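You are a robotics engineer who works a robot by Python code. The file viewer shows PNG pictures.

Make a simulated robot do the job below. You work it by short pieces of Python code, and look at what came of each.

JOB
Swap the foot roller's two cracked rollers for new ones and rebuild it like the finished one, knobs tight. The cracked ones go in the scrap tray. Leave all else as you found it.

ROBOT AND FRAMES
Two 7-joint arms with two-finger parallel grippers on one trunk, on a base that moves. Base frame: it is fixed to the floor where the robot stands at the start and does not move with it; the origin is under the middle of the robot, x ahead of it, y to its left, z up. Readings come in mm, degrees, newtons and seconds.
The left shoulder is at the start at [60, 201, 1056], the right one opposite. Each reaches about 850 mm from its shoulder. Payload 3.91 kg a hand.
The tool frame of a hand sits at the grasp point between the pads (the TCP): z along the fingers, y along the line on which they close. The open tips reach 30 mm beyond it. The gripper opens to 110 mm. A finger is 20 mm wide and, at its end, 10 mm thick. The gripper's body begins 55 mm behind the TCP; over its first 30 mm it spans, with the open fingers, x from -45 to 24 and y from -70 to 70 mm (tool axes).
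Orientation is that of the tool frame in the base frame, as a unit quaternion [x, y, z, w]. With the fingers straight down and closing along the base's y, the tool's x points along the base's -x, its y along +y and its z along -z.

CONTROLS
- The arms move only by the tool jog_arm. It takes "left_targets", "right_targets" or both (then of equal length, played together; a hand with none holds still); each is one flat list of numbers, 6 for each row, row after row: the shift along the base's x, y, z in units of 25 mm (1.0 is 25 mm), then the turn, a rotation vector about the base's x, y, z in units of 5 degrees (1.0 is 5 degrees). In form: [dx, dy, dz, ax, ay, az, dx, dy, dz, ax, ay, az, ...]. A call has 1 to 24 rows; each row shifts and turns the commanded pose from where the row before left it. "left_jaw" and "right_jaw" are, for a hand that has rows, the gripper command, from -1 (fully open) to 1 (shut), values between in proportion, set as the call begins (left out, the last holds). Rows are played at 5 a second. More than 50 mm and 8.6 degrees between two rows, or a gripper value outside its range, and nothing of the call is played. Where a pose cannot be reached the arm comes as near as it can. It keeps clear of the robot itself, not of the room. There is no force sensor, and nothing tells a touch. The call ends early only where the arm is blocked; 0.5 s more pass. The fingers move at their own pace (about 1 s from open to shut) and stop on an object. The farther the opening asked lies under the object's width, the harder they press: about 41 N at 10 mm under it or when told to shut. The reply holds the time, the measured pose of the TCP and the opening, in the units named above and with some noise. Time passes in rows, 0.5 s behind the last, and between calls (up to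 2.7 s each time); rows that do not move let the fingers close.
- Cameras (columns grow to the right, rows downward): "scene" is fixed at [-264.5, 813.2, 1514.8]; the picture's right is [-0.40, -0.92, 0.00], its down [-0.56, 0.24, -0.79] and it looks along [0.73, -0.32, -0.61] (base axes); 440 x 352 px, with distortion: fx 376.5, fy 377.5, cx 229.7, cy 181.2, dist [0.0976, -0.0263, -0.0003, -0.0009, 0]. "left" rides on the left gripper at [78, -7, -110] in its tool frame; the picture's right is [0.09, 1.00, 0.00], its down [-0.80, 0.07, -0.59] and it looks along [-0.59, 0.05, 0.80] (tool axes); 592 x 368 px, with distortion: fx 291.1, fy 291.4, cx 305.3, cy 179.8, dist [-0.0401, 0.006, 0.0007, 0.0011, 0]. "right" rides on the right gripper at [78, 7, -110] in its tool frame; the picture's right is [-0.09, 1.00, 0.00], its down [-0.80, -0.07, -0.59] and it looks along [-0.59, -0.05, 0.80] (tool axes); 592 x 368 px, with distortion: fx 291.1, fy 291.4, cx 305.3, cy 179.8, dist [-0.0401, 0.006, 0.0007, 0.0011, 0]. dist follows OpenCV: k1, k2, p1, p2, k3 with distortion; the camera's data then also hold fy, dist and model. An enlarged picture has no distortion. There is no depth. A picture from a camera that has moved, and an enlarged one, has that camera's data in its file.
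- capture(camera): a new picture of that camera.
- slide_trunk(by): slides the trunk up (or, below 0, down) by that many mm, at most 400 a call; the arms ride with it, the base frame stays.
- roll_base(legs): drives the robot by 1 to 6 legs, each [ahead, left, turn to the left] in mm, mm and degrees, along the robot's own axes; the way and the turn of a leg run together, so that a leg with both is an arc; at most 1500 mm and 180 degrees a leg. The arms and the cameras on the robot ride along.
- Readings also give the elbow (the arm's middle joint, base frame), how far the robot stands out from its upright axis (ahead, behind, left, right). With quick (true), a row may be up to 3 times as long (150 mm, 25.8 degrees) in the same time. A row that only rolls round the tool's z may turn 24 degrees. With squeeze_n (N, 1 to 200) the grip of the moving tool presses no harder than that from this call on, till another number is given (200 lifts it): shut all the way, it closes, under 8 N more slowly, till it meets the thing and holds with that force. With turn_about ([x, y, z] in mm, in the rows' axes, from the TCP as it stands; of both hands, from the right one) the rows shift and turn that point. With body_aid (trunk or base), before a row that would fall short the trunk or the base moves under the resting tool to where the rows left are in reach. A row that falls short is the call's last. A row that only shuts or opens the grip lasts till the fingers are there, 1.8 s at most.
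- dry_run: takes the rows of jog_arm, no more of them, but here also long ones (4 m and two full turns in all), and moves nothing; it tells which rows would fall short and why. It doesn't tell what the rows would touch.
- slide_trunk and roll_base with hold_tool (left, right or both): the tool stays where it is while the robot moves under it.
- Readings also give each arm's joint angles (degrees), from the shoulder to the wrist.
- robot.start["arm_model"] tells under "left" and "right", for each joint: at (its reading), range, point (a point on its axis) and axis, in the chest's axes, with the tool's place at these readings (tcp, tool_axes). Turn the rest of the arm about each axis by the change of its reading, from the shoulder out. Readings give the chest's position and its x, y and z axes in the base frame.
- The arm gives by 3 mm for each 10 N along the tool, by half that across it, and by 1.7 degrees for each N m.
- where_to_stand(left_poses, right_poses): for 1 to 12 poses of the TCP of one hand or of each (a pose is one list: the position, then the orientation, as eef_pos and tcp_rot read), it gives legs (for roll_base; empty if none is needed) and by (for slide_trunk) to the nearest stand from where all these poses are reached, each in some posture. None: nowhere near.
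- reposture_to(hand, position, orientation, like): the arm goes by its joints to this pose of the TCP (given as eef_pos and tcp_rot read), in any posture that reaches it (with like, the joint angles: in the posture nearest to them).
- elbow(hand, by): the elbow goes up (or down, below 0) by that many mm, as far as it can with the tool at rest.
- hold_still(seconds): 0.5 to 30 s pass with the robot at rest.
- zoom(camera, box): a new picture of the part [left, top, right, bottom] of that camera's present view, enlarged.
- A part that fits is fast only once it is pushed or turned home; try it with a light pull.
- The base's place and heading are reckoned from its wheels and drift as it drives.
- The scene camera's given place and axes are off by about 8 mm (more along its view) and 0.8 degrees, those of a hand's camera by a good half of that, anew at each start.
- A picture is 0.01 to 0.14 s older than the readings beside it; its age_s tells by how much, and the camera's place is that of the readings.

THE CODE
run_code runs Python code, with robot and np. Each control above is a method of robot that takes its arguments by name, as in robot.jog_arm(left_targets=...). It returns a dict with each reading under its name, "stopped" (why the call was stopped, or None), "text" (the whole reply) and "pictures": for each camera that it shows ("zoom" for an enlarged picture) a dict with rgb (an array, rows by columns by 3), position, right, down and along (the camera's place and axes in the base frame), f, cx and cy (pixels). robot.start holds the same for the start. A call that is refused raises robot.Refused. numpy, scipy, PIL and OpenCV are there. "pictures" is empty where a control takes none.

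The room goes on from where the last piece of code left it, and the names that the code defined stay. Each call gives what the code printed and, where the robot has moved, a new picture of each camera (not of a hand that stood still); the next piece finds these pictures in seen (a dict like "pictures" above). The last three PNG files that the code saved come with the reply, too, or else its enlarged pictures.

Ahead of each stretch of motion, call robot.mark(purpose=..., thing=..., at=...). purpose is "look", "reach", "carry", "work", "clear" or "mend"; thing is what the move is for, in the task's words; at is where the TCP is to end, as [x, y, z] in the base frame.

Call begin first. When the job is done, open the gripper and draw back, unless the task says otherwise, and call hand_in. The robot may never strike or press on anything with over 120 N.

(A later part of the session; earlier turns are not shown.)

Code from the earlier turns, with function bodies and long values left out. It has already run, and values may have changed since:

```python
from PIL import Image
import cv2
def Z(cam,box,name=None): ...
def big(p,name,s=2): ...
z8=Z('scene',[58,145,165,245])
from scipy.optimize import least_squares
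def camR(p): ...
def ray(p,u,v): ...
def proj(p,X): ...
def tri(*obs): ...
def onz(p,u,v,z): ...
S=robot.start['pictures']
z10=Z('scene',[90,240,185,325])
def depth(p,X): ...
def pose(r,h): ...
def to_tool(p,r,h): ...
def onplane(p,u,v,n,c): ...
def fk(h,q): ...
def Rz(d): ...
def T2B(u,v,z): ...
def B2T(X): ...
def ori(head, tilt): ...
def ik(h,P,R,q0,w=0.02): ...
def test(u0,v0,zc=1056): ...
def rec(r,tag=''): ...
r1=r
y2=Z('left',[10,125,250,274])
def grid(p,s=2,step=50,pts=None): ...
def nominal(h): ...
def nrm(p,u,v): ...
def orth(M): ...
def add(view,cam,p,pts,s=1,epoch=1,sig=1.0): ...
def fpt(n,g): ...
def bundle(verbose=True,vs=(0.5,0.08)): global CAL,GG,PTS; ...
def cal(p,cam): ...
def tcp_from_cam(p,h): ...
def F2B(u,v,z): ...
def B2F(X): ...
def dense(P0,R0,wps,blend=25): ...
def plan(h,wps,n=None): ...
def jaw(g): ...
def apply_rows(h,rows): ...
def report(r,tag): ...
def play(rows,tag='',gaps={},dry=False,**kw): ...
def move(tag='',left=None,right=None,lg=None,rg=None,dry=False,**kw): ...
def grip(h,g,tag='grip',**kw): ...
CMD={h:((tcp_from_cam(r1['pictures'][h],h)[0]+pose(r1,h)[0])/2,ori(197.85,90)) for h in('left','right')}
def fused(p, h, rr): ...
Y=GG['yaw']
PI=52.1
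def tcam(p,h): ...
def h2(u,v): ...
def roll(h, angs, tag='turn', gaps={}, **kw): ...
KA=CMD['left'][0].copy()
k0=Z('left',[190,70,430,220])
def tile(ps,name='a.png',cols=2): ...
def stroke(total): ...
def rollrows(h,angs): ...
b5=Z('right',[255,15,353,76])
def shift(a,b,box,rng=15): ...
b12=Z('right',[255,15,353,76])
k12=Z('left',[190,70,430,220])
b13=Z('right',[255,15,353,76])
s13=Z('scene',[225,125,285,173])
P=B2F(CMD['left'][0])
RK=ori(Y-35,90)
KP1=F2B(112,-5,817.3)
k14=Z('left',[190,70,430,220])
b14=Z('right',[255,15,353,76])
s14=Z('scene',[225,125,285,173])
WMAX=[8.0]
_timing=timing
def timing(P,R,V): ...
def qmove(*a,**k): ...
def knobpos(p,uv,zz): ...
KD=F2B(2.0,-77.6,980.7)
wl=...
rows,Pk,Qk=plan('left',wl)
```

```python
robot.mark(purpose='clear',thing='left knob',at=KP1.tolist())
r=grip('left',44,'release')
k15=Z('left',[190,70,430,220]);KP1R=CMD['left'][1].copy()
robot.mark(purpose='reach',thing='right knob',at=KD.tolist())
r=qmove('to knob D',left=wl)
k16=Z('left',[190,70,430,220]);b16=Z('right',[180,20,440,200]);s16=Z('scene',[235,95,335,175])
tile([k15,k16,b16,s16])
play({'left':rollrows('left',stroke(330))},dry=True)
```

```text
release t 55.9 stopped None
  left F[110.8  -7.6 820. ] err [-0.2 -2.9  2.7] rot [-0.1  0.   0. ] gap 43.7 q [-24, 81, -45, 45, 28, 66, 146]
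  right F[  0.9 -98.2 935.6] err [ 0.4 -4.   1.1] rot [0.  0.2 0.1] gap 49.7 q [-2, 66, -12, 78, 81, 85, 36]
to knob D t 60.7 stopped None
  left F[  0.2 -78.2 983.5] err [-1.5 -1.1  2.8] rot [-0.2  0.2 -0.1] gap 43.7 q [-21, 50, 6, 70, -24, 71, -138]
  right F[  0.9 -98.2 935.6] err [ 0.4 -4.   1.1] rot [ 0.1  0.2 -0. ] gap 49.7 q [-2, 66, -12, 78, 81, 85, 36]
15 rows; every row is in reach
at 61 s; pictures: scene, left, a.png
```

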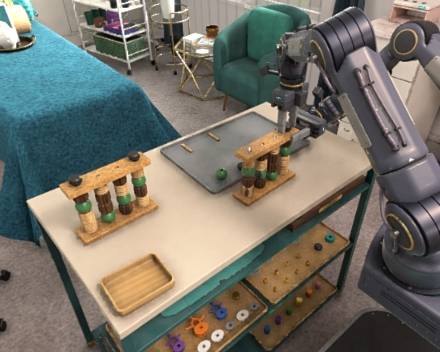

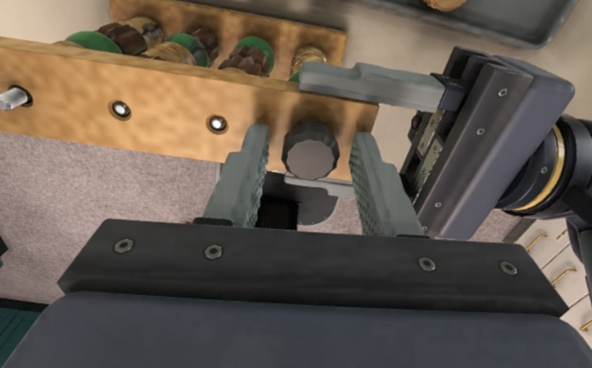

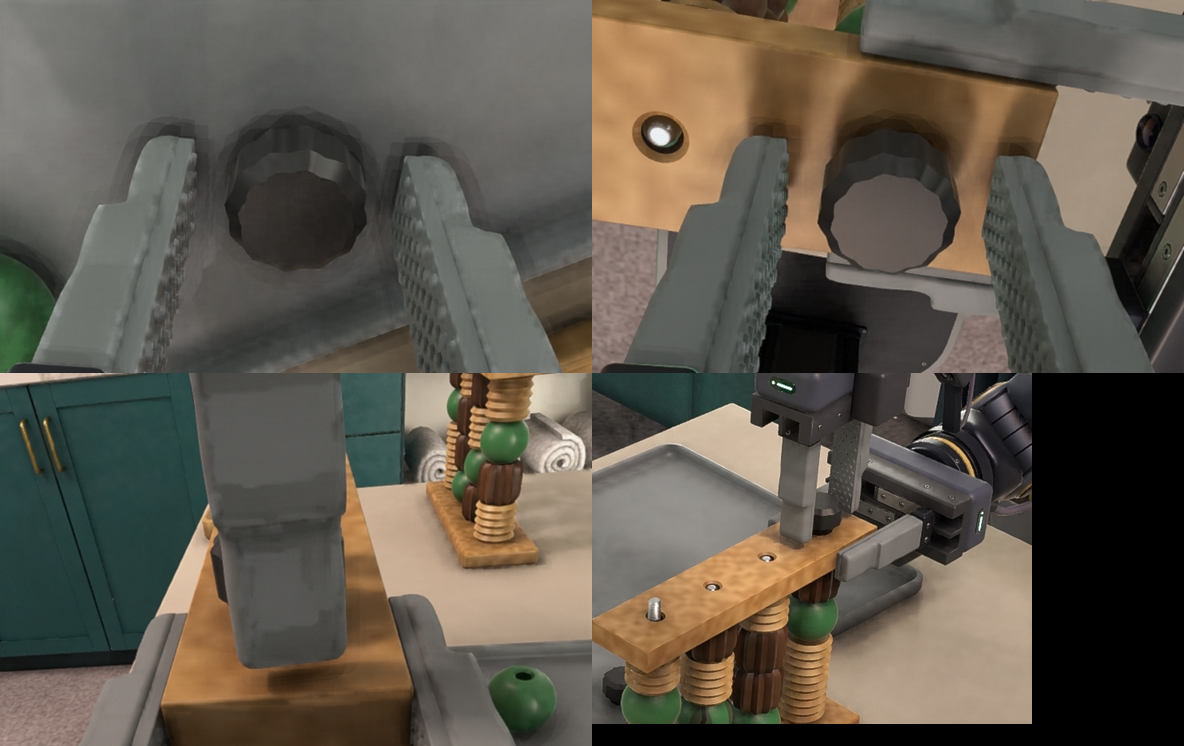

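```python
print(knobpos(k16,(297,221),15.5))
robot.mark(purpose='work',thing='right knob',at=KD.tolist())
r=play({'left':np.vstack([np.zeros((1,6)),rollrows('left',[4,8]+stroke(318))])},'turn',{'left':0})
k17=Z('left',[190,70,430,220]);b17=Z('right',[180,20,440,200]);s17=Z('scene',[235,95,335,175])
tile([k17,b17,s17])
```

```text
[ 0.02  0.06 15.5 ]
turn t 65.2 stopped None
  left F[  0.8 -79.  986. ] err [-0.7 -1.7  5.3] rot [-0.  -0.1  0. ] gap 28.5 q [-55, 67, -67, 70, 40, 76, 154]
  right F[  0.8 -98.3 935.6] err [ 0.4 -4.1  1.1] rot [ 0.1  0.1 -0.2] gap 49.7 q [-2, 66, -12, 78, 81, 85, 36]
at 65 s; pictures: scene, left, a.png
```

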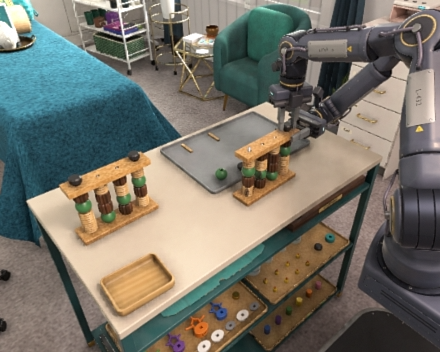

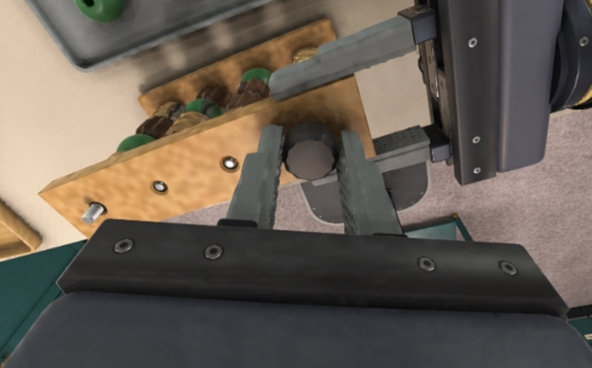

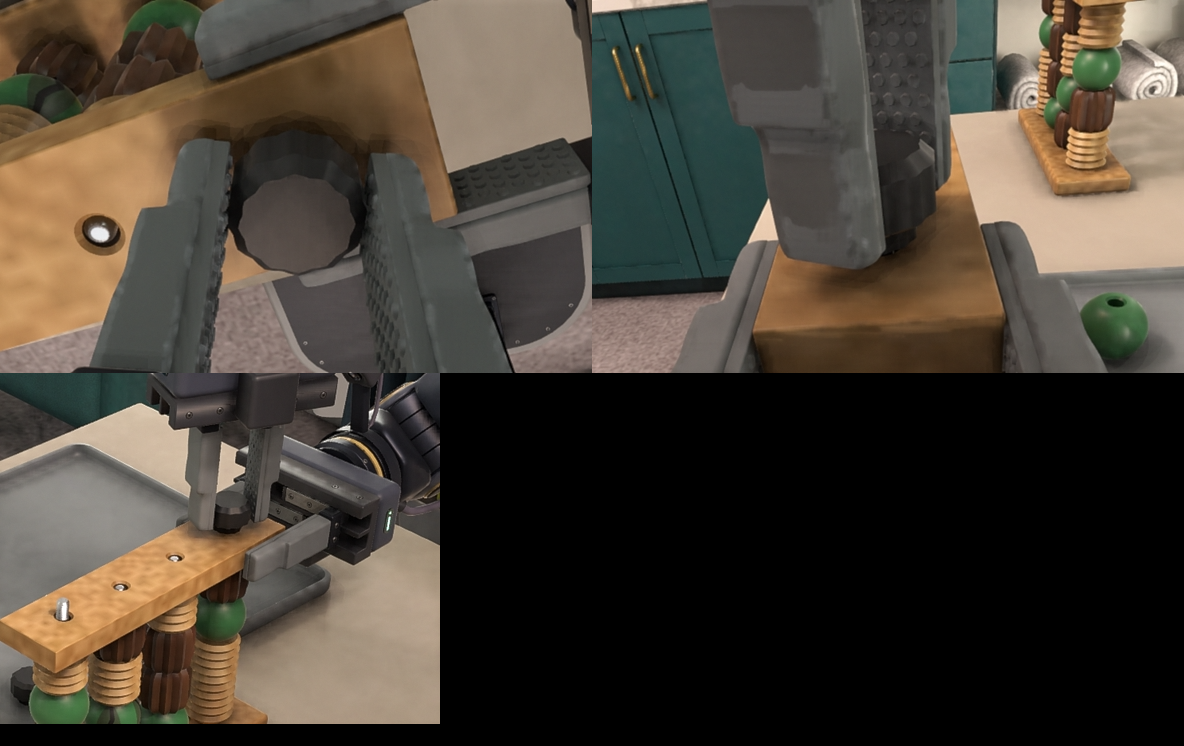

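```python
def windback(total,dz,gap=42):
    s=np.sign(total)
    return play({'left':np.vstack([np.zeros((1,6)),[[0,0,dz/25,0,0,s*8/5]],rollrows('left',stroke(total-s*8))])},'wind back',{'left':gap})
for i in range(4):
    windback(-330,1.35)
    rows=np.vstack([np.zeros((1,6)),rollrows('left',stroke(330))])
    if i==3:
        b18=Z('right',[200,20,420,170])
        rows=np.vstack([rows,[[0,0,4.5/25,0,0,0]]])
    r=play({'left':rows},'turn',{'left':0})
k19=Z('left',[190,70,430,220]);b19=Z('right',[200,20,420,170]);s19=Z('scene',[260,105,320,153])
tile([b18,b19,k19,s19])
```

```text
wind back t 69.3 stopped None
  left F[ -0.4 -78.7 984.3] err [-1.9 -1.8  2.2] rot [ 0.  -0.2 -0.2] gap 42.4 q [-21, 49, 6, 71, -24, 70, -138]
  right F[  0.8 -98.3 935.6] err [ 0.4 -4.1  1.1] rot [0.  0.2 0.1] gap 49.7 q [-2, 66, -12, 78, 81, 85, 36]
turn t 73.3 stopped None
  left F[  0.5 -78.3 985.4] err [-1.2 -1.1  3.3] rot [0.  0.2 0.5] gap 28.4 q [-54, 67, -66, 70, 39, 76, 155]
  right F[  0.7 -98.2 935.6] err [ 0.2 -4.1  1.1] rot [ 0.1  0.2 -0. ] gap 49.7 q [-2, 67, -12, 78, 81, 85, 36]
wind back t 77.6 stopped None
  left F[  1.4 -77.9 985.8] err [-0.5 -0.5  2.4] rot [ 0.2 -0.1 -0.2] gap 42.9 q [-21, 49, 6, 70, -24, 71, -138]
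  right F[  0.8 -98.4 935.6] err [ 0.4 -4.2  1.1] rot [0.  0.2 0.1] gap 49.7 q [-2, 66, -12, 78, 81, 85, 36]
turn t 81.9 stopped None
  left F[ -0.3 -79.8 987.9] err [-1.5 -2.8  4.5] rot [ 0.3 -0.2  0.5] gap 28.9 q [-55, 66, -66, 70, 38, 76, 155]
  right F[  0.8 -98.3 935.6] err [ 0.4 -4.1  1.1] rot [0.  0.2 0.1] gap 49.7 q [-2, 66, -12, 78, 81, 85, 36]
wind back t 86.1 stopped None
  left F[ -0.5 -79.6 988.1] err [-1.7 -2.7  3.3] rot [0.3 0.2 0. ] gap 42.0 q [-21, 49, 5, 70, -24, 71, -138]
  right F[  0.8 -98.3 935.6] err [ 0.4 -4.1  1.1] rot [ 0.   0.1 -0. ] gap 49.7 q [-2, 66, -12, 78, 81, 85, 36]
turn t 90.2 stopped None
  left F[  0.1 -78.5 989.9] err [-1.5 -1.5  5.1] rot [ 0.1 -0.2  0.5] gap 28.6 q [-55, 66, -67, 70, 39, 76, 155]
  right F[  0.8 -98.3 935.6] err [ 0.4 -4.1  1.1] rot [ 0.   0.3 -0. ] gap 49.7 q [-3, 66, -12, 78, 81, 85, 36]
wind back t 94.5 stopped None
  left F[  0.7 -77.3 988.6] err [-1.4 -0.1  2.5] rot [ 0.2  0.  -0.1] gap 42.8 q [-22, 49, 5, 70, -23, 71, -138]
  right F[  0.8 -98.3 935.6] err [ 0.4 -4.1  1.1] rot [0.  0.2 0.1] gap 49.7 q [-2, 66, -12, 78, 81, 85, 36]
turn t 99.1 stopped None
  left F[  0.3 -79.  993.7] err [-1.2 -1.9  3.1] rot [-0.   0.  -0.1] gap 28.7 q [-55, 66, -67, 70, 39, 77, 155]
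  right F[  0.8 -98.4 935.6] err [ 0.4 -4.2  1.1] rot [0.1 0.2 0.1] gap 49.7 q [-2, 66, -12, 78, 81, 85, 36]
at 99 s; pictures: scene, left, a.png
```

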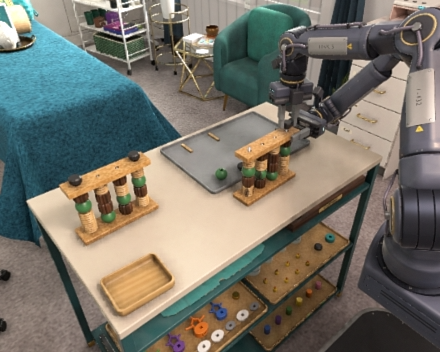

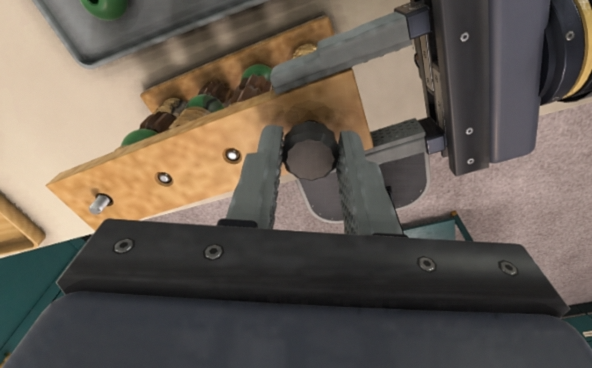

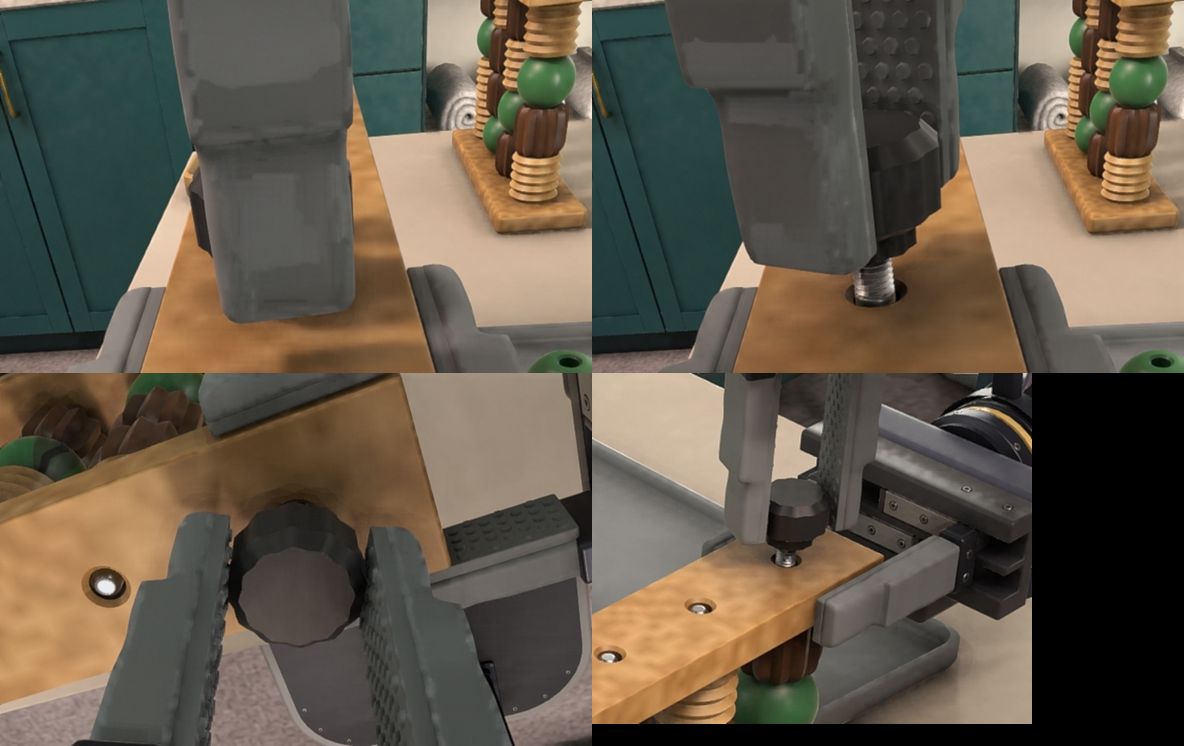

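```python
P=B2F(CMD['left'][0]);RK2=ori(Y-40,90)
KP2=F2B(114,-62,816.5)
wl=[(F2B(P[0],P[1],1020),None,20,12),(F2B(114,-62,1005),RK2,45,30),(KP2+[0,0,15],RK2,45,0),(KP2,RK2,6)]
d=robot.dry_run(left_targets=[float(x) for x in plan('left',wl)[0].ravel()]);print(d['text'])
assert 'every row is in reach' in d['text']
robot.mark(purpose='carry',thing='right knob',at=KP2.tolist())
r=move('knob D to tray',left=wl)
k20=Z('left',[190,70,430,220]);b20=Z('right',[230,15,390,150]);s20=Z('scene',[228,110,302,170])
tile([k20,b20,s20])
```

```text
every row is in reach
knob D to tray t 101.9 stopped None
  left F[113.  -63.3 818.2] err [-0.5 -1.6  1.7] rot [-0.  -0.1  0.2] gap 28.7 q [-28, 88, -58, 38, 41, 72, 144]
  right F[  0.6 -98.3 935.7] err [ 0.2 -4.2  1.2] rot [ 0.1  0.2 -0.1] gap 49.7 q [-3, 66, -12, 78, 81, 85, 36]
at 102 s; pictures: scene, left, a.png
```

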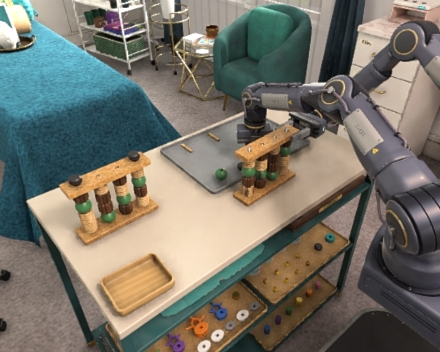

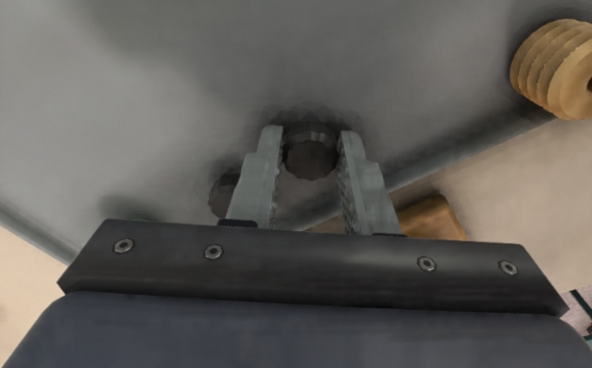

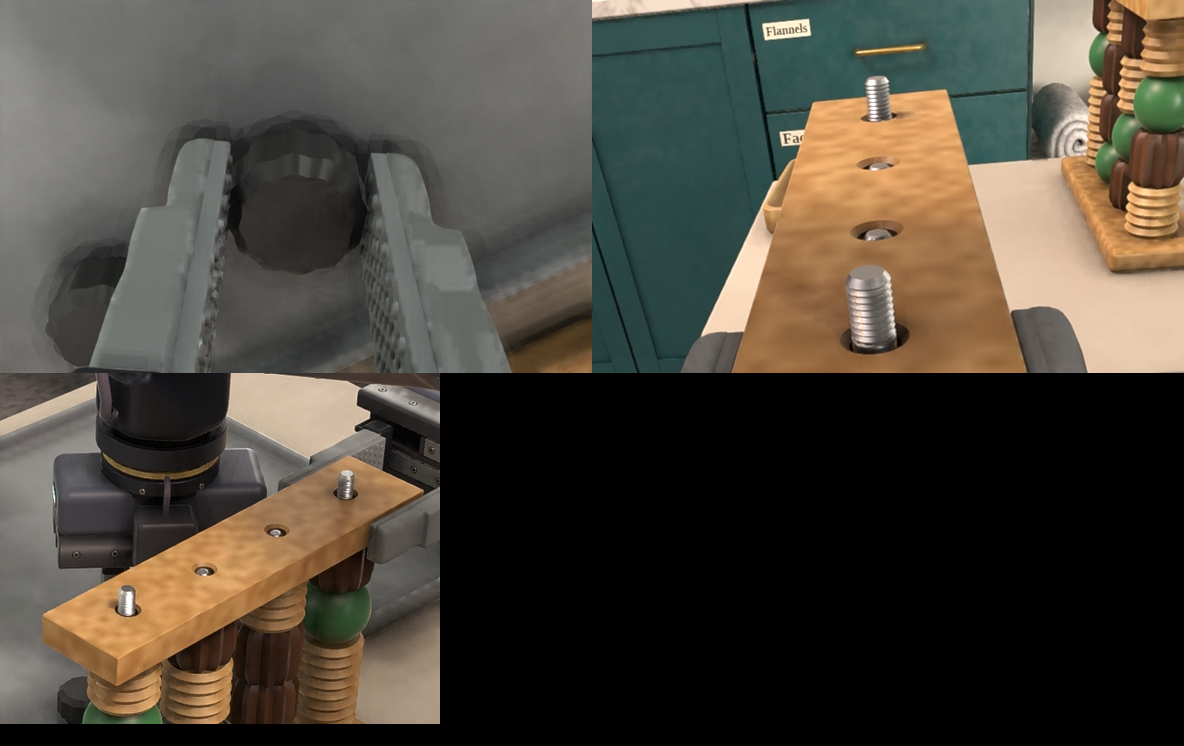

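```python
RC=np.array([-2.5,0,20.5]);TILT=40
def finger_pts(g):
    pts=[]
    for s in(-1,1):
        for x in np.linspace(-10,10,9):
            for z in np.arange(-55,30.1,1.0):
                t=15 if z<3 else (10+ (6-z)*5/3 if z<6 else 10)
                pts.append([x,s*(g/2+t),z])
    return np.array(pts)
for head in (0,-5,-8,-11,-15,-20):
    R=ori(head,TILT);W=(finger_pts(38)-RC)@R.T
    print(head,'to C',(np.hypot(W[:,0],W[:,1]+PI).min()-18).round(1),'to bare A',(np.hypot(W[:,0],W[:,1]-PI).min()-4).round(1))
for head in (-45,-55,-65):
    R=ori(head,TILT);W=(finger_pts(38)-RC)@R.T
    print(head,'to B',(np.hypot(W[:,0],W[:,1]+PI).min()-19).round(1))
sc=cal(S['scene'],'scene')
print('drawers foot',B2F(onz(sc,385,180,0)),B2F(onz(sc,340,150,0)),'table',B2F(onz(sc,383,155,779.6)),B2F(onz(sc,266,102,779.6)))
print('model',[B2F(onz(cal(z8,'scene'),*h2(*uv),792)) for uv in((265,683),(762,425))])
l1=cal(fused(y2,'left',r1),'left')
for zz in (797,802,807): print('scrap',[B2F(onz(cal(z10,'scene'),*h2(*uv),zz)).round() for uv in((135,335),(560,103),(745,305),(292,598))])
print(B2F(onz(cal(z10,'scene'),*h2(322,630),779.6)))
```

```text
0 to C 0.9 to bare A 14.9
-5 to C 2.5 to bare A 13.9
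-8 to C 3.7 to bare A 13.6
-11 to C 4.1 to bare A 13.1
-15 to C 3.3 to bare A 12.3
-20 to C 2.1 to bare A 11.0
-45 to B 3.9
-55 to B 8.4
-65 to B 13.7
drawers foot [  146.65 -1360.05     0.  ] [  546.41 -1452.26     0.  ] table [-159.5  -420.88  779.6 ] [ 393.12 -430.97  779.6 ]
model [array([146.81, 516.1 , 792.  ]), array([140.33, 300.83, 792.  ])]
scrap [array([ 10., 548., 797.]), array([  1., 414., 797.]), array([-97., 418., 797.]), array([-93., 559., 797.])]
scrap [array([  6., 549., 802.]), array([ -3., 416., 802.]), array([-101.,  420.,  802.]), array([-96., 560., 802.])]
scrap [array([  2., 550., 807.]), array([ -8., 418., 807.]), array([-104.,  422.,  807.]), array([-100.,  561.,  807.])]
[-94.23 554.33 779.6 ]
at 102 s; pictures: none, as the robot has not moved
```

```python
HA,HB=-60,-11
ZB=792.2;RH=34.5
def zl(i): return ZB+(i-.5)*RH
LB=np.array([-1.2,-1.6,2.2])   # measured minus commanded, left
def tcp_for(u,v,z,head,back=0):
    R=ori(Y+head,TILT);hd=Rz(Y+head)@[1,0,0]
    return F2B(u,v,z)-R@RC-hd*back-LB,R
RODA=np.array([0,1.5*PI]);RODB=np.array([0,.5*PI])
Pp,RA=tcp_for(*RODA,zl(4)+8,HA,back=62)
wl=[(F2B(114,-62,1010),None,45,35),(F2B(40,110,1025),ori(Y-52,65),45,50),(Pp+[0,0,45]-Rz(Y+HA)@[12,0,0],RA,45,20),(Pp,RA,30)]
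move(left=wl,dry=True)
rows,Pk,Qk=plan('left',wl)
print(np.array([B2F(p+q.as_matrix()@[0,0,30]) for p,q in zip(Pk,Qk)]).round())
```

```text
15 rows; every row is in reach
[[114. -62. 786.]
 [114. -62. 799.]
 [114. -62. 829.]
 [114. -62. 872.]
 [114. -62. 916.]
 [113. -60. 960.]
 [102. -31. 983.]
 [ 86.   7. 987.]
 [ 71.  45. 991.]
 [ 53.  81. 993.]
 [ 32. 104. 988.]
 [ 10. 117. 979.]
 [-13. 128. 968.]
 [-28. 133. 953.]
 [-27. 128. 927.]
 [-25. 125. 915.]]
at 102 s; pictures: scene
```

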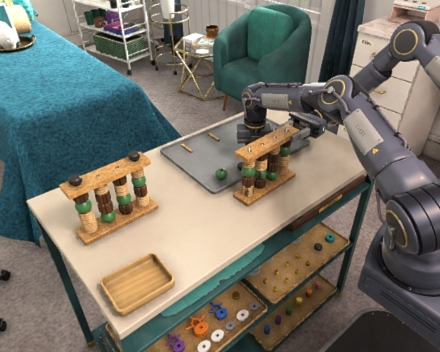

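```python
robot.mark(purpose='clear',thing='right knob',at=KP2.tolist())
r=grip('left',45,'release');KP2R=CMD['left'][1].copy()
k21=Z('left',[190,70,430,220])
robot.mark(purpose='reach',thing='top roller of the left rod',at=Pp.tolist())
r=move('to rod A',left=wl)
sA=Z('scene',[228,110,310,210]);lA=robot.capture(camera='left')['pictures']['left'];rA=robot.capture(camera='right')['pictures']['right']
BAR0=(CMD['right'][0].copy(),CMD['right'][1].copy())
robot.mark(purpose='carry',thing='top bar',at=(BAR0[0]+[0,0,38]).tolist())
r=move('lift bar',right=[(BAR0[0]+[0,0,38],None,7)]);r4=r
sB=Z('scene',[228,110,310,210]);lB=Z('left',[200,0,480,175])
tile([k21,lA,sA,sB],'a.png');big(lB,'b.png')
```

```text
release t 102.6 stopped None
  left F[113.4 -62.2 817.1] err [-0.5 -0.4  0.6] rot [-0.  -0.1  0.2] gap 44.8 q [-28, 88, -58, 37, 41, 72, 145]
  right F[  0.9 -98.4 935.6] err [ 0.5 -4.2  1.1] rot [0.1 0.3 0.1] gap 49.7 q [-3, 66, -12, 78, 81, 85, 36]
to rod A t 106.7 stopped None
  left F[-34.2 145.6 934. ] err [1.9 1.2 0.2] rot [-0.4 -0.1 -0.1] gap 44.8 q [-6, 37, -41, 105, 72, 60, 44]
  right F[  0.8 -97.9 935.7] err [ 0.2 -3.7  1.2] rot [ 0.   0.3 -0. ] gap 49.7 q [-2, 66, -12, 78, 81, 85, 36]
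lift bar t 108.4 stopped None
  left F[-33.8 145.4 934. ] err [2.3 1.1 0.2] rot [-0.4 -0.1 -0.1] gap 44.8 q [-6, 37, -41, 105, 72, 60, 43]
  right F[  1.8 -96.4 972.2] err [ 0.7 -2.  -0.3] rot [-0.  -0.1 -0. ] gap 49.7 q [-5, 62, -12, 80, 81, 85, 39]
at 108 s; pictures: scene, right, left, a.png, b.png
```

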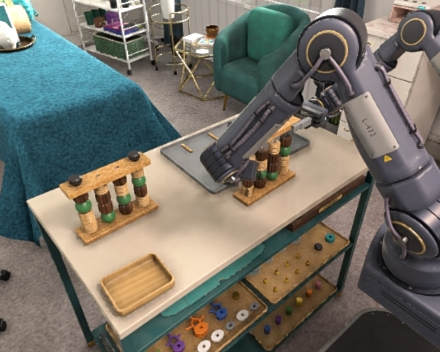

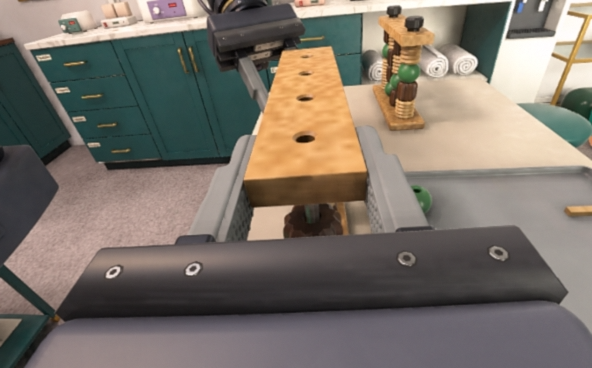

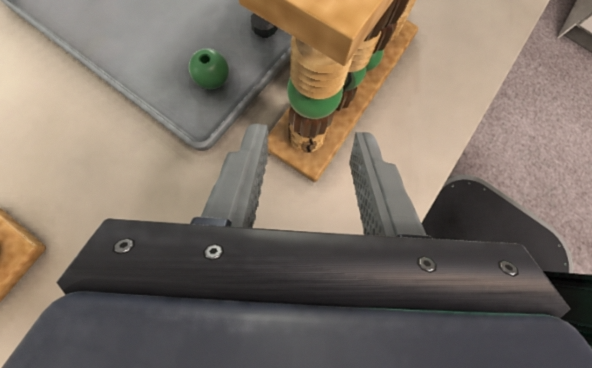

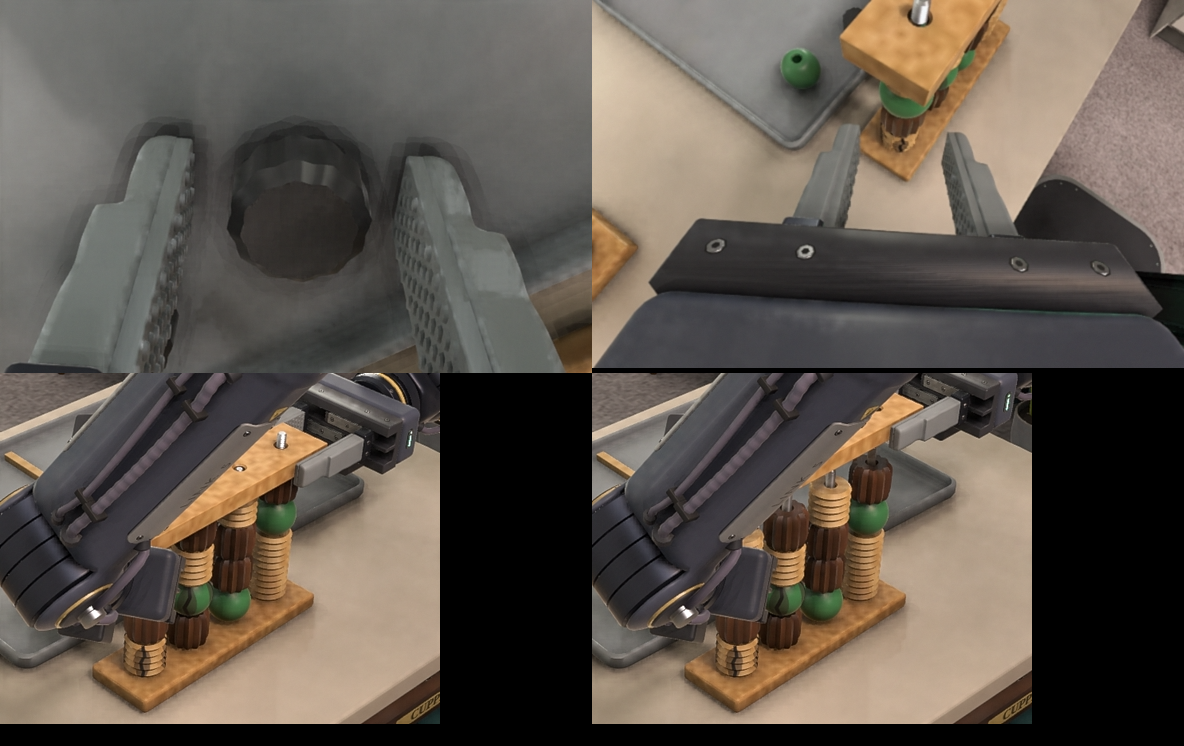

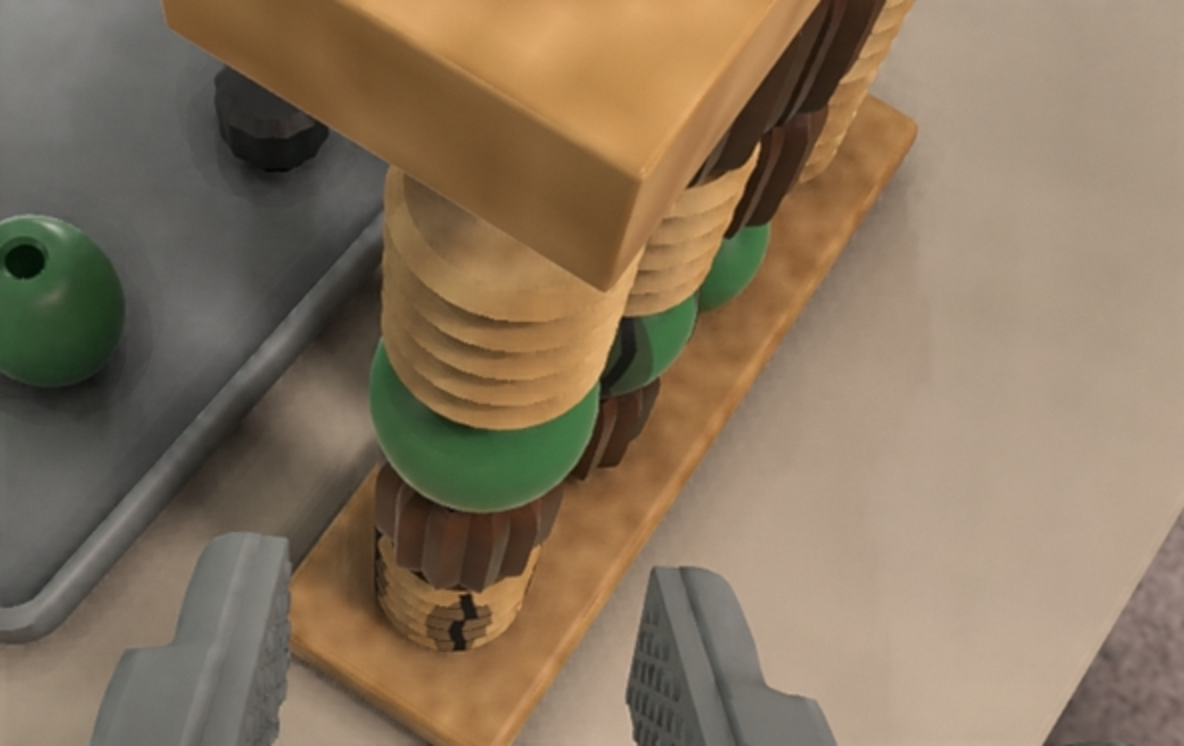

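```python
rB=Z('right',[250,150,380,240]);rB_full=robot.capture(camera='right')['pictures']['right']
BAR1=(CMD['right'][0].copy(),CMD['right'][1].copy())
PARK=(F2B(-30,-410,1005),ori(Y+25,0))
wr=[(F2B(0,-190,1005),ori(Y+82,0),45,40),(PARK[0],PARK[1])]
d=robot.dry_run(right_targets=[float(x) for x in plan('right',wr)[0].ravel()]);print(d['text'])
assert 'every row is in reach' in d['text']
robot.mark(purpose='carry',thing='top bar',at=PARK[0].tolist())
r=move('bar aside',right=wr);r5=r
l5=Z('left',[235,0,415,185]);big(l5,'a.png');big(rB,'b.png')
```

```text
every row is in reach
bar aside t 111.7 stopped None
  left F[-34.9 144.8 933.9] err [1.5 0.2 0.1] rot [-0.3 -0.  -0.2] gap 44.8 q [-6, 36, -41, 105, 71, 60, 44]
  right F[ -31.2 -410.6 1006.8] err [-0.9 -1.   1.8] rot [0.1 0.2 0.3] gap 49.7 q [18, 34, -23, 115, 114, 78, 18]
at 112 s; pictures: scene, right, a.png, b.png
```

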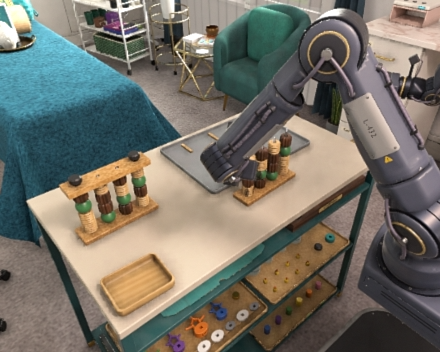

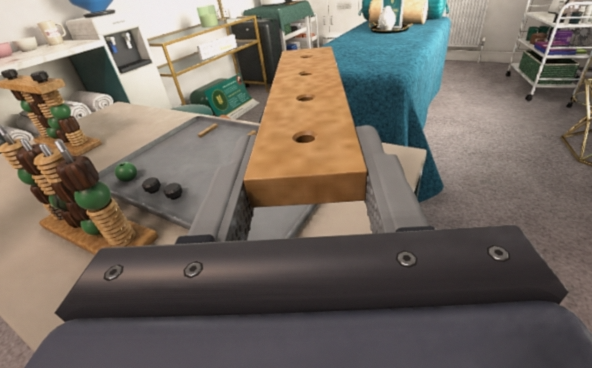

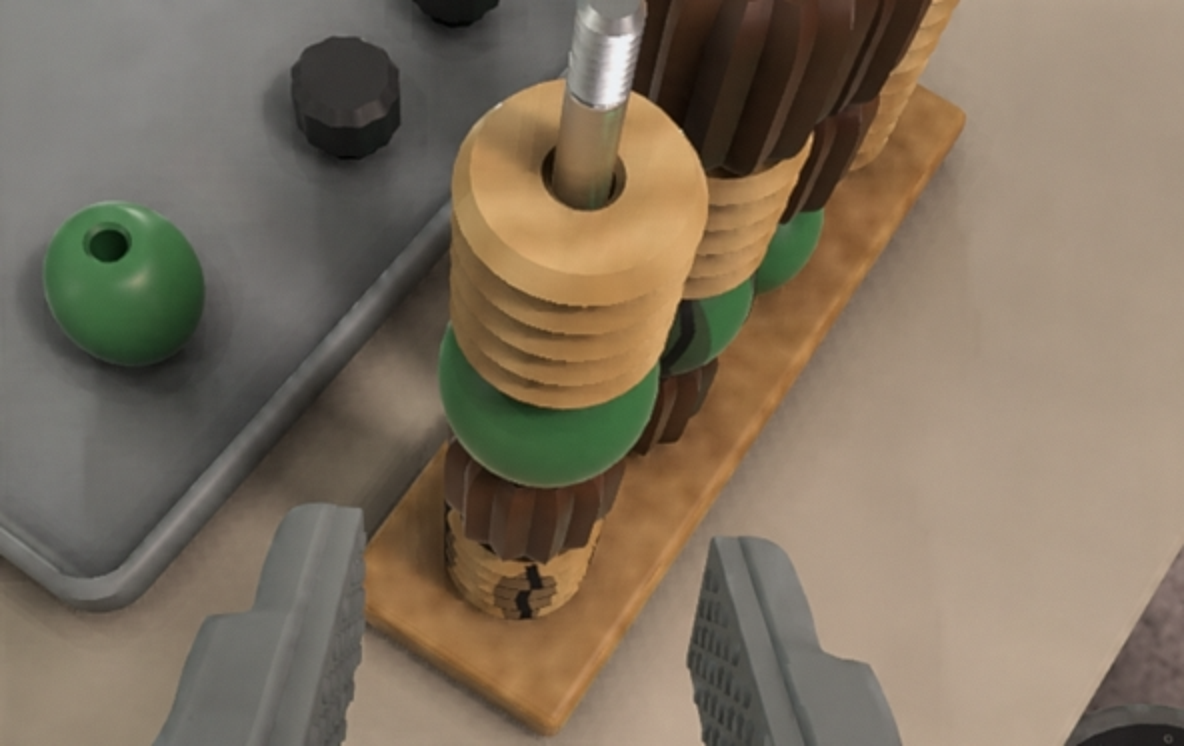

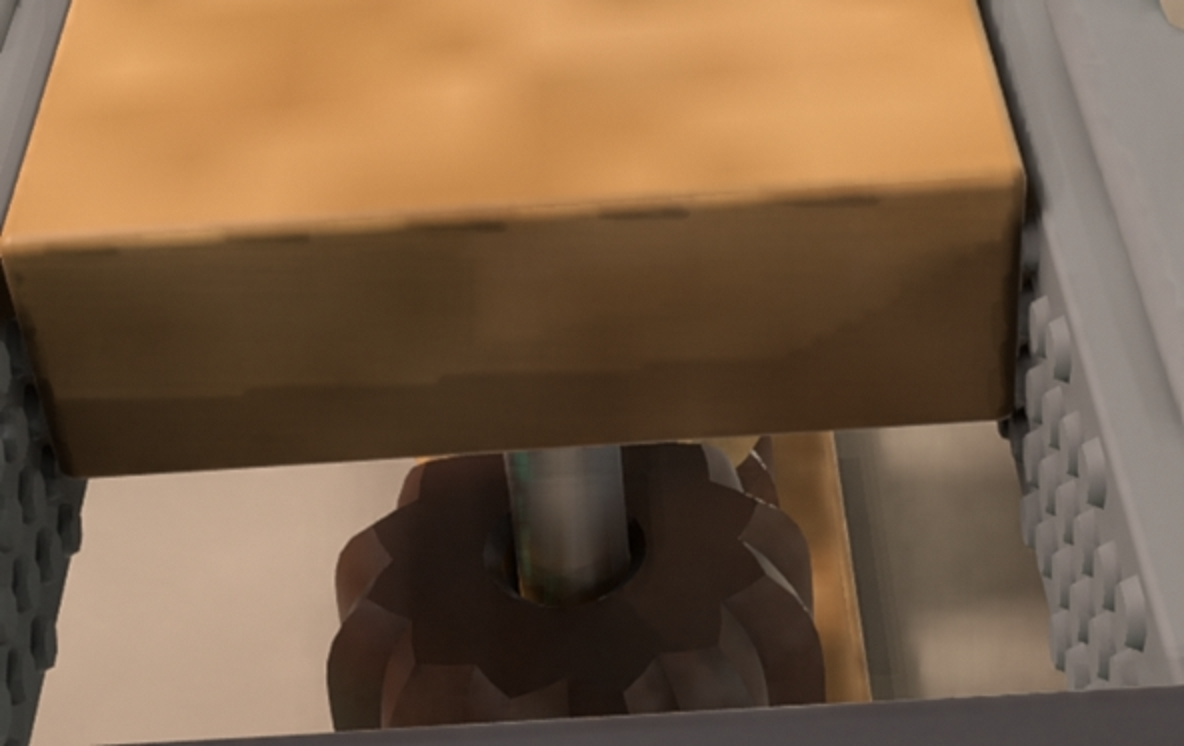

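```python
def ccam(p,h='left',cmd=None):
    P,R=cmd or CMD[h];t=tcam(p,h);q=dict(t)
    q['position']=P+(LB if h=='left' else 0)+R@t['position']
    for k in('right','down','along'): q[k]=R@t[k]
    return q
q=ccam(l5);print('cam dev',tcp_from_cam(l5,'left')[0]-CMD['left'][0])
for z in(928,930.2,932):
    print(z,B2F(onz(q,*h2(584,175),z)),np.linalg.norm(onz(q,*h2(453,185),z-2)-onz(q,*h2(708,205),z-2)))
print('base NL',B2F(onz(q,*h2(553,730),792)),'NR',B2F(onz(q,*h2(966,113),792)),'FL',B2F(onz(q,*h2(340,590),792)))
print('green top',B2F(onz(q,*h2(107,242),817)),'knob',B2F(onz(q,*h2(344,76),804)))
def overlay(p,q,circles,name,s=2):
    im=cv2.resize(p['rgb'],None,fx=s,fy=s,interpolation=cv2.INTER_CUBIC)
    for c,rad in circles:
        a=np.linspace(0,2*np.pi,60);X=np.array(c)+np.c_[rad*np.cos(a),rad*np.sin(a),0*a]
        for u,v in (proj(q,X)+.5)*s-.5: cv2.circle(im,(int(round(u)),int(round(v))),1,(0,255,255),-1)
    Image.fromarray(im).save(name)
overlay(l5,q,[(F2B(*RODA,930.2),5.5),(F2B(*RODA,928),17),(F2B(*RODA,zl(3)),19),(F2B(*RODA,794),17),(F2B(*RODA,958),4)],'a.png')
```

```text
cam dev [ 1.46 -0.63  0.51]
928 [ -1.26  73.66 928.  ] 35.85077794276342
930.2 [ -2.    75.31 930.2 ] 35.28312452573884
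932 [ -2.61  76.66 932.  ] 34.818680820900525
base NL [-33.67 108.88 792.  ] NR [ -33.54 -110.15  792.  ] FL [ 29.73 108.65 792.  ]
green top [119.55  74.18 817.  ] knob [109.04  -7.07 804.  ]
at 112 s; pictures: a.png
```

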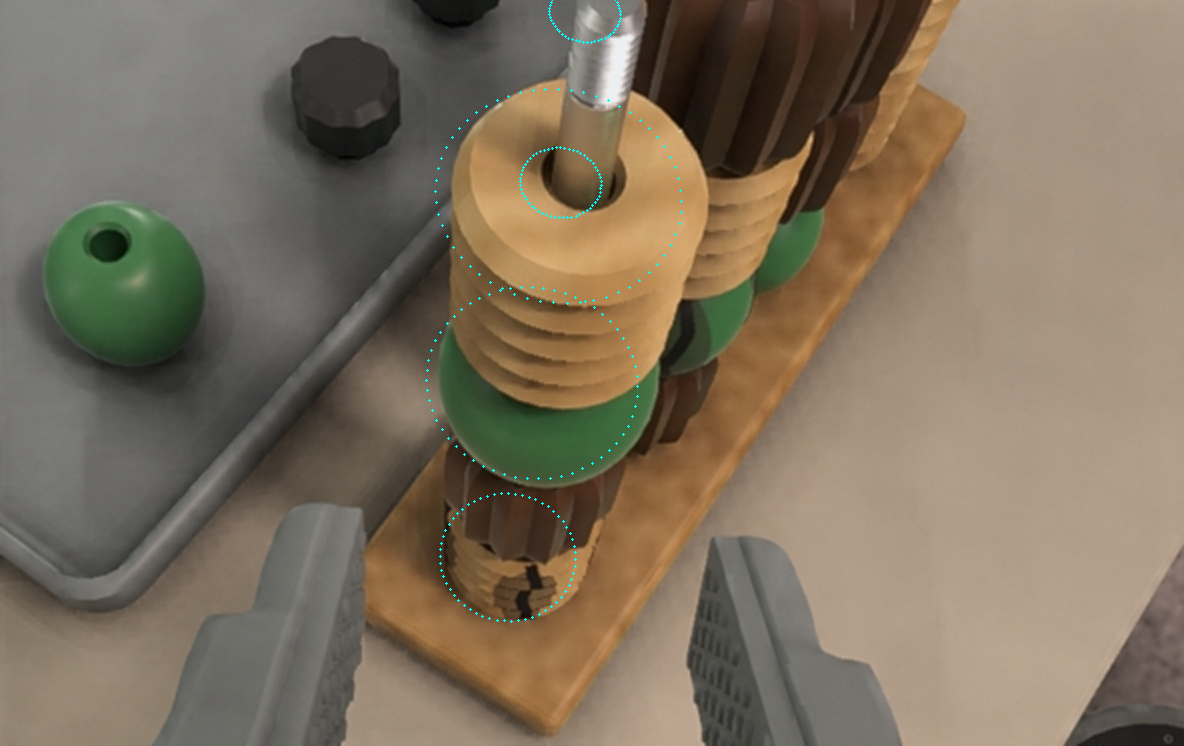

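```python
LB=np.array([1.7,0.4,0.3])
q=ccam(l5);X=B2F(onz(q,*h2(584,175),930.2));print(X);RODA=X[:2]
Pg,RA=tcp_for(*RODA,zl(4),HA)
robot.mark(purpose='reach',thing='top ribbed roller of the left rod',at=Pg.tolist())
r=move('to A4',left=[(Pg-Rz(Y+HA)@[22,0,0],RA,30,15),(Pg,RA,12)])
BOX=[225,75,395,200]
def look(box=BOX,name='a.png'):
    p=Z('left',box)
    if name: big(p,name)
    print('cam dev',(tcp_from_cam(p,'left')[0]-CMD['left'][0]).round(1))
    return p
g1=look()
```

```text
[  0.77  77.61 930.2 ]
to A4 t 113.7 stopped None
  left F[ -8.   88.8 929.8] err [ 0.4 -1.2  2.1] rot [-0.3 -0.  -0.2] gap 44.8 q [-11, 40, -37, 104, 76, 54, 47]
  right F[ -31.2 -410.6 1006.7] err [-0.9 -1.   1.7] rot [0.  0.1 0.2] gap 49.7 q [18, 34, -23, 115, 114, 78, 18]
cam dev [-0.2 -0.5  2.1]
at 114 s; pictures: scene, right, left, a.png
```

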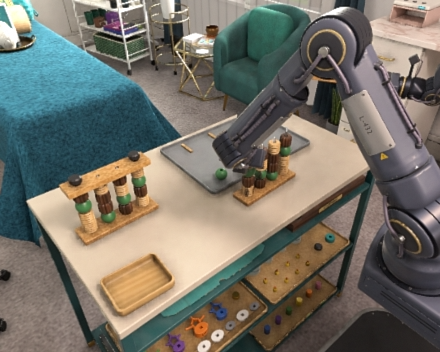

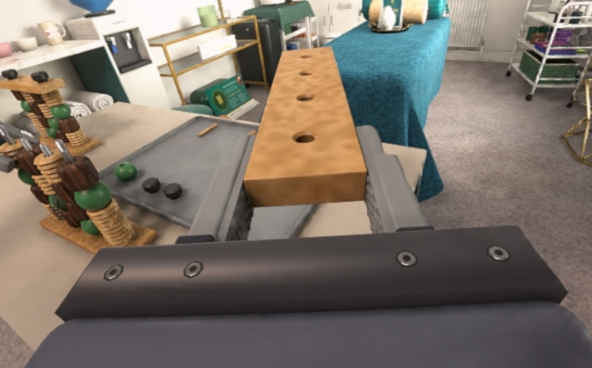

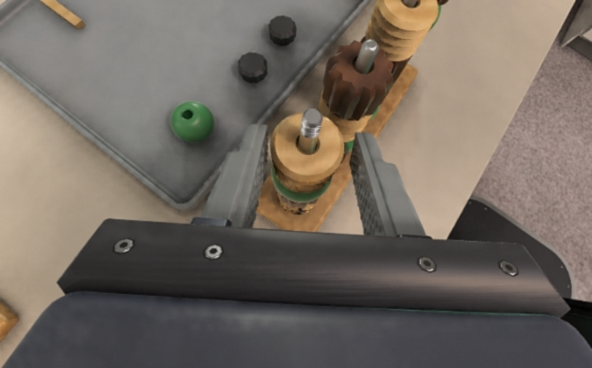

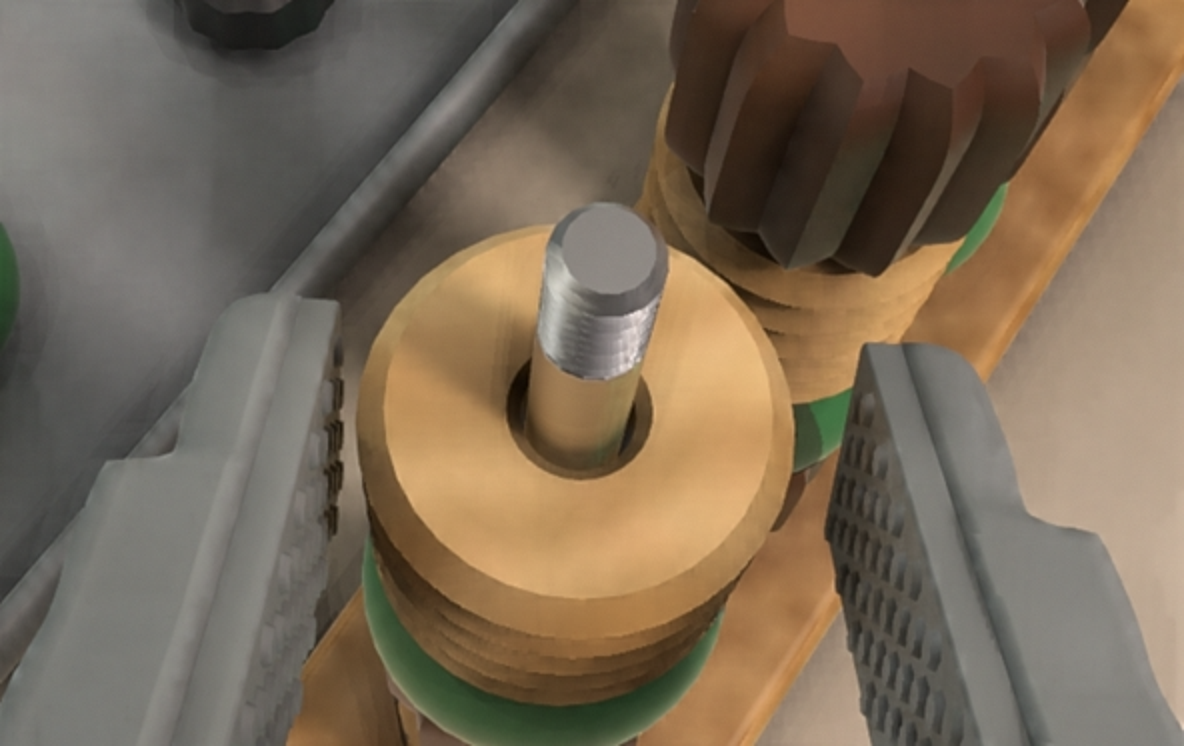

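```python
R0=ori(0,TILT)
def hcam(p):
    # camera in the level hand frame: origin at the nominal roller centre, x ahead, y left, z up
    t=tcam(p,'left');q=dict(t);q['position']=R0@(t['position']-RC)
    for k in('right','down','along'): q[k]=R0@t[k]
    return q
q=hcam(g1);print(q['position'])
for z in (15,17.25,19): print(z,'hole',onz(q,*h2(580,413),z),'flat dia',np.linalg.norm(onz(q,*h2(386,400),z)-onz(q,*h2(772,428),z)),'csk',np.linalg.norm(onz(q,*h2(507,408),z)-onz(q,*h2(653,418),z)),'outer',np.linalg.norm(onz(q,*h2(358,415),z-2.5)-onz(q,*h2(794,440),z-2.5)),'tip',onz(q,*h2(608,250),z+29),np.linalg.norm(onz(q,*h2(563,247),z+29)-onz(q,*h2(654,253),z+29)))
print('fingers',onplane(tcam(g1,'left'),*h2(339,301),[1,0,0],9.7),onplane(tcam(g1,'left'),*h2(862,343),[1,0,0],9.7))
```

```text
[-46.53   7.91 143.99]
15 hole [ 1.83  2.09 15.  ] flat dia 30.730015412672618 csk 11.622827251018135 outer 35.2846538383494 tip [ 1.96  2.24 44.  ] 5.7562952729862165
17.25 hole [ 0.99  2.19 17.25] flat dia 30.193999462538965 csk 11.420093190897079 outer 34.680893843953015 tip [ 0.86  2.37 46.25] 5.62677011648702
19 hole [ 0.33  2.27 19.  ] flat dia 29.77709816799058 csk 11.262411144136259 outer 34.21130273720026 tip [ 0.02  2.47 48.  ] 5.526028328098755
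fingers [  9.7  -23.11  29.55] [ 9.7  22.86 29.25]
at 114 s; pictures: none, as the robot has not moved
```

```python
def hvec(f,l,u=0):
    z=CMD['left'][1][:,2];hd=np.array([z[0],z[1],0]);hd/=np.linalg.norm(hd)
    return hd*f+np.cross([0,0,1],hd)*l+[0,0,u]
def nudge(f,l,u=0,gap=None,tag='nudge'):
    return play({'left':np.array([np.r_[hvec(f,l,u)/25,0,0,0]])},tag,{} if gap is None else {'left':gap})
def fit_ellipse_dark(p,guess,rad):
    # centre of the countersunk hole: radial edges from dark (inside) to light
    g=cv2.GaussianBlur(p['rgb'].astype(np.float32).sum(2),(0,0),0.8);c=np.array(guess,float)
    from scipy.ndimage import map_coordinates
    for it in range(3):
        pts=[]
        for a in np.linspace(0,2*np.pi,72,endpoint=False):
            rr=np.linspace(rad*.75,rad*1.25,60);v=map_coordinates(g,[c[1]+rr*np.sin(a),c[0]+rr*np.cos(a)],order=1)
            k=np.argmax(np.abs(np.gradient(v)));pts.append(c+rr[k]*np.array([np.cos(a),np.sin(a)]))
        pts=np.array(pts)
        s=least_squares(lambda x:np.hypot((pts[:,0]-x[0]),(pts[:,1]-x[1])*x[3])-x[2],[*c,rad,1.05],loss='cauchy',f_scale=.5);c=s.x[:2]
    return s.x
r=nudge(0.8,2.2)
g2=look()
print(shift(g1,g2,(200,200,380,300),30))
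```

```text
nudge t 114.1 stopped None
  left F[ -7.5  90.  930. ] err [-1.5 -1.   2.3] rot [-0.3  0.   0. ] gap 44.8 q [-10, 40, -37, 103, 76, 54, 47]
  right F[ -31.2 -410.6 1006.7] err [-0.9 -1.   1.7] rot [0.1 0.2 0.3] gap 49.7 q [18, 34, -23, 115, 114, 78, 18]
cam dev [-2.   0.3  2.1]
[ 9.75 -1.31  0.99]
at 114 s; pictures: scene, a.png
```

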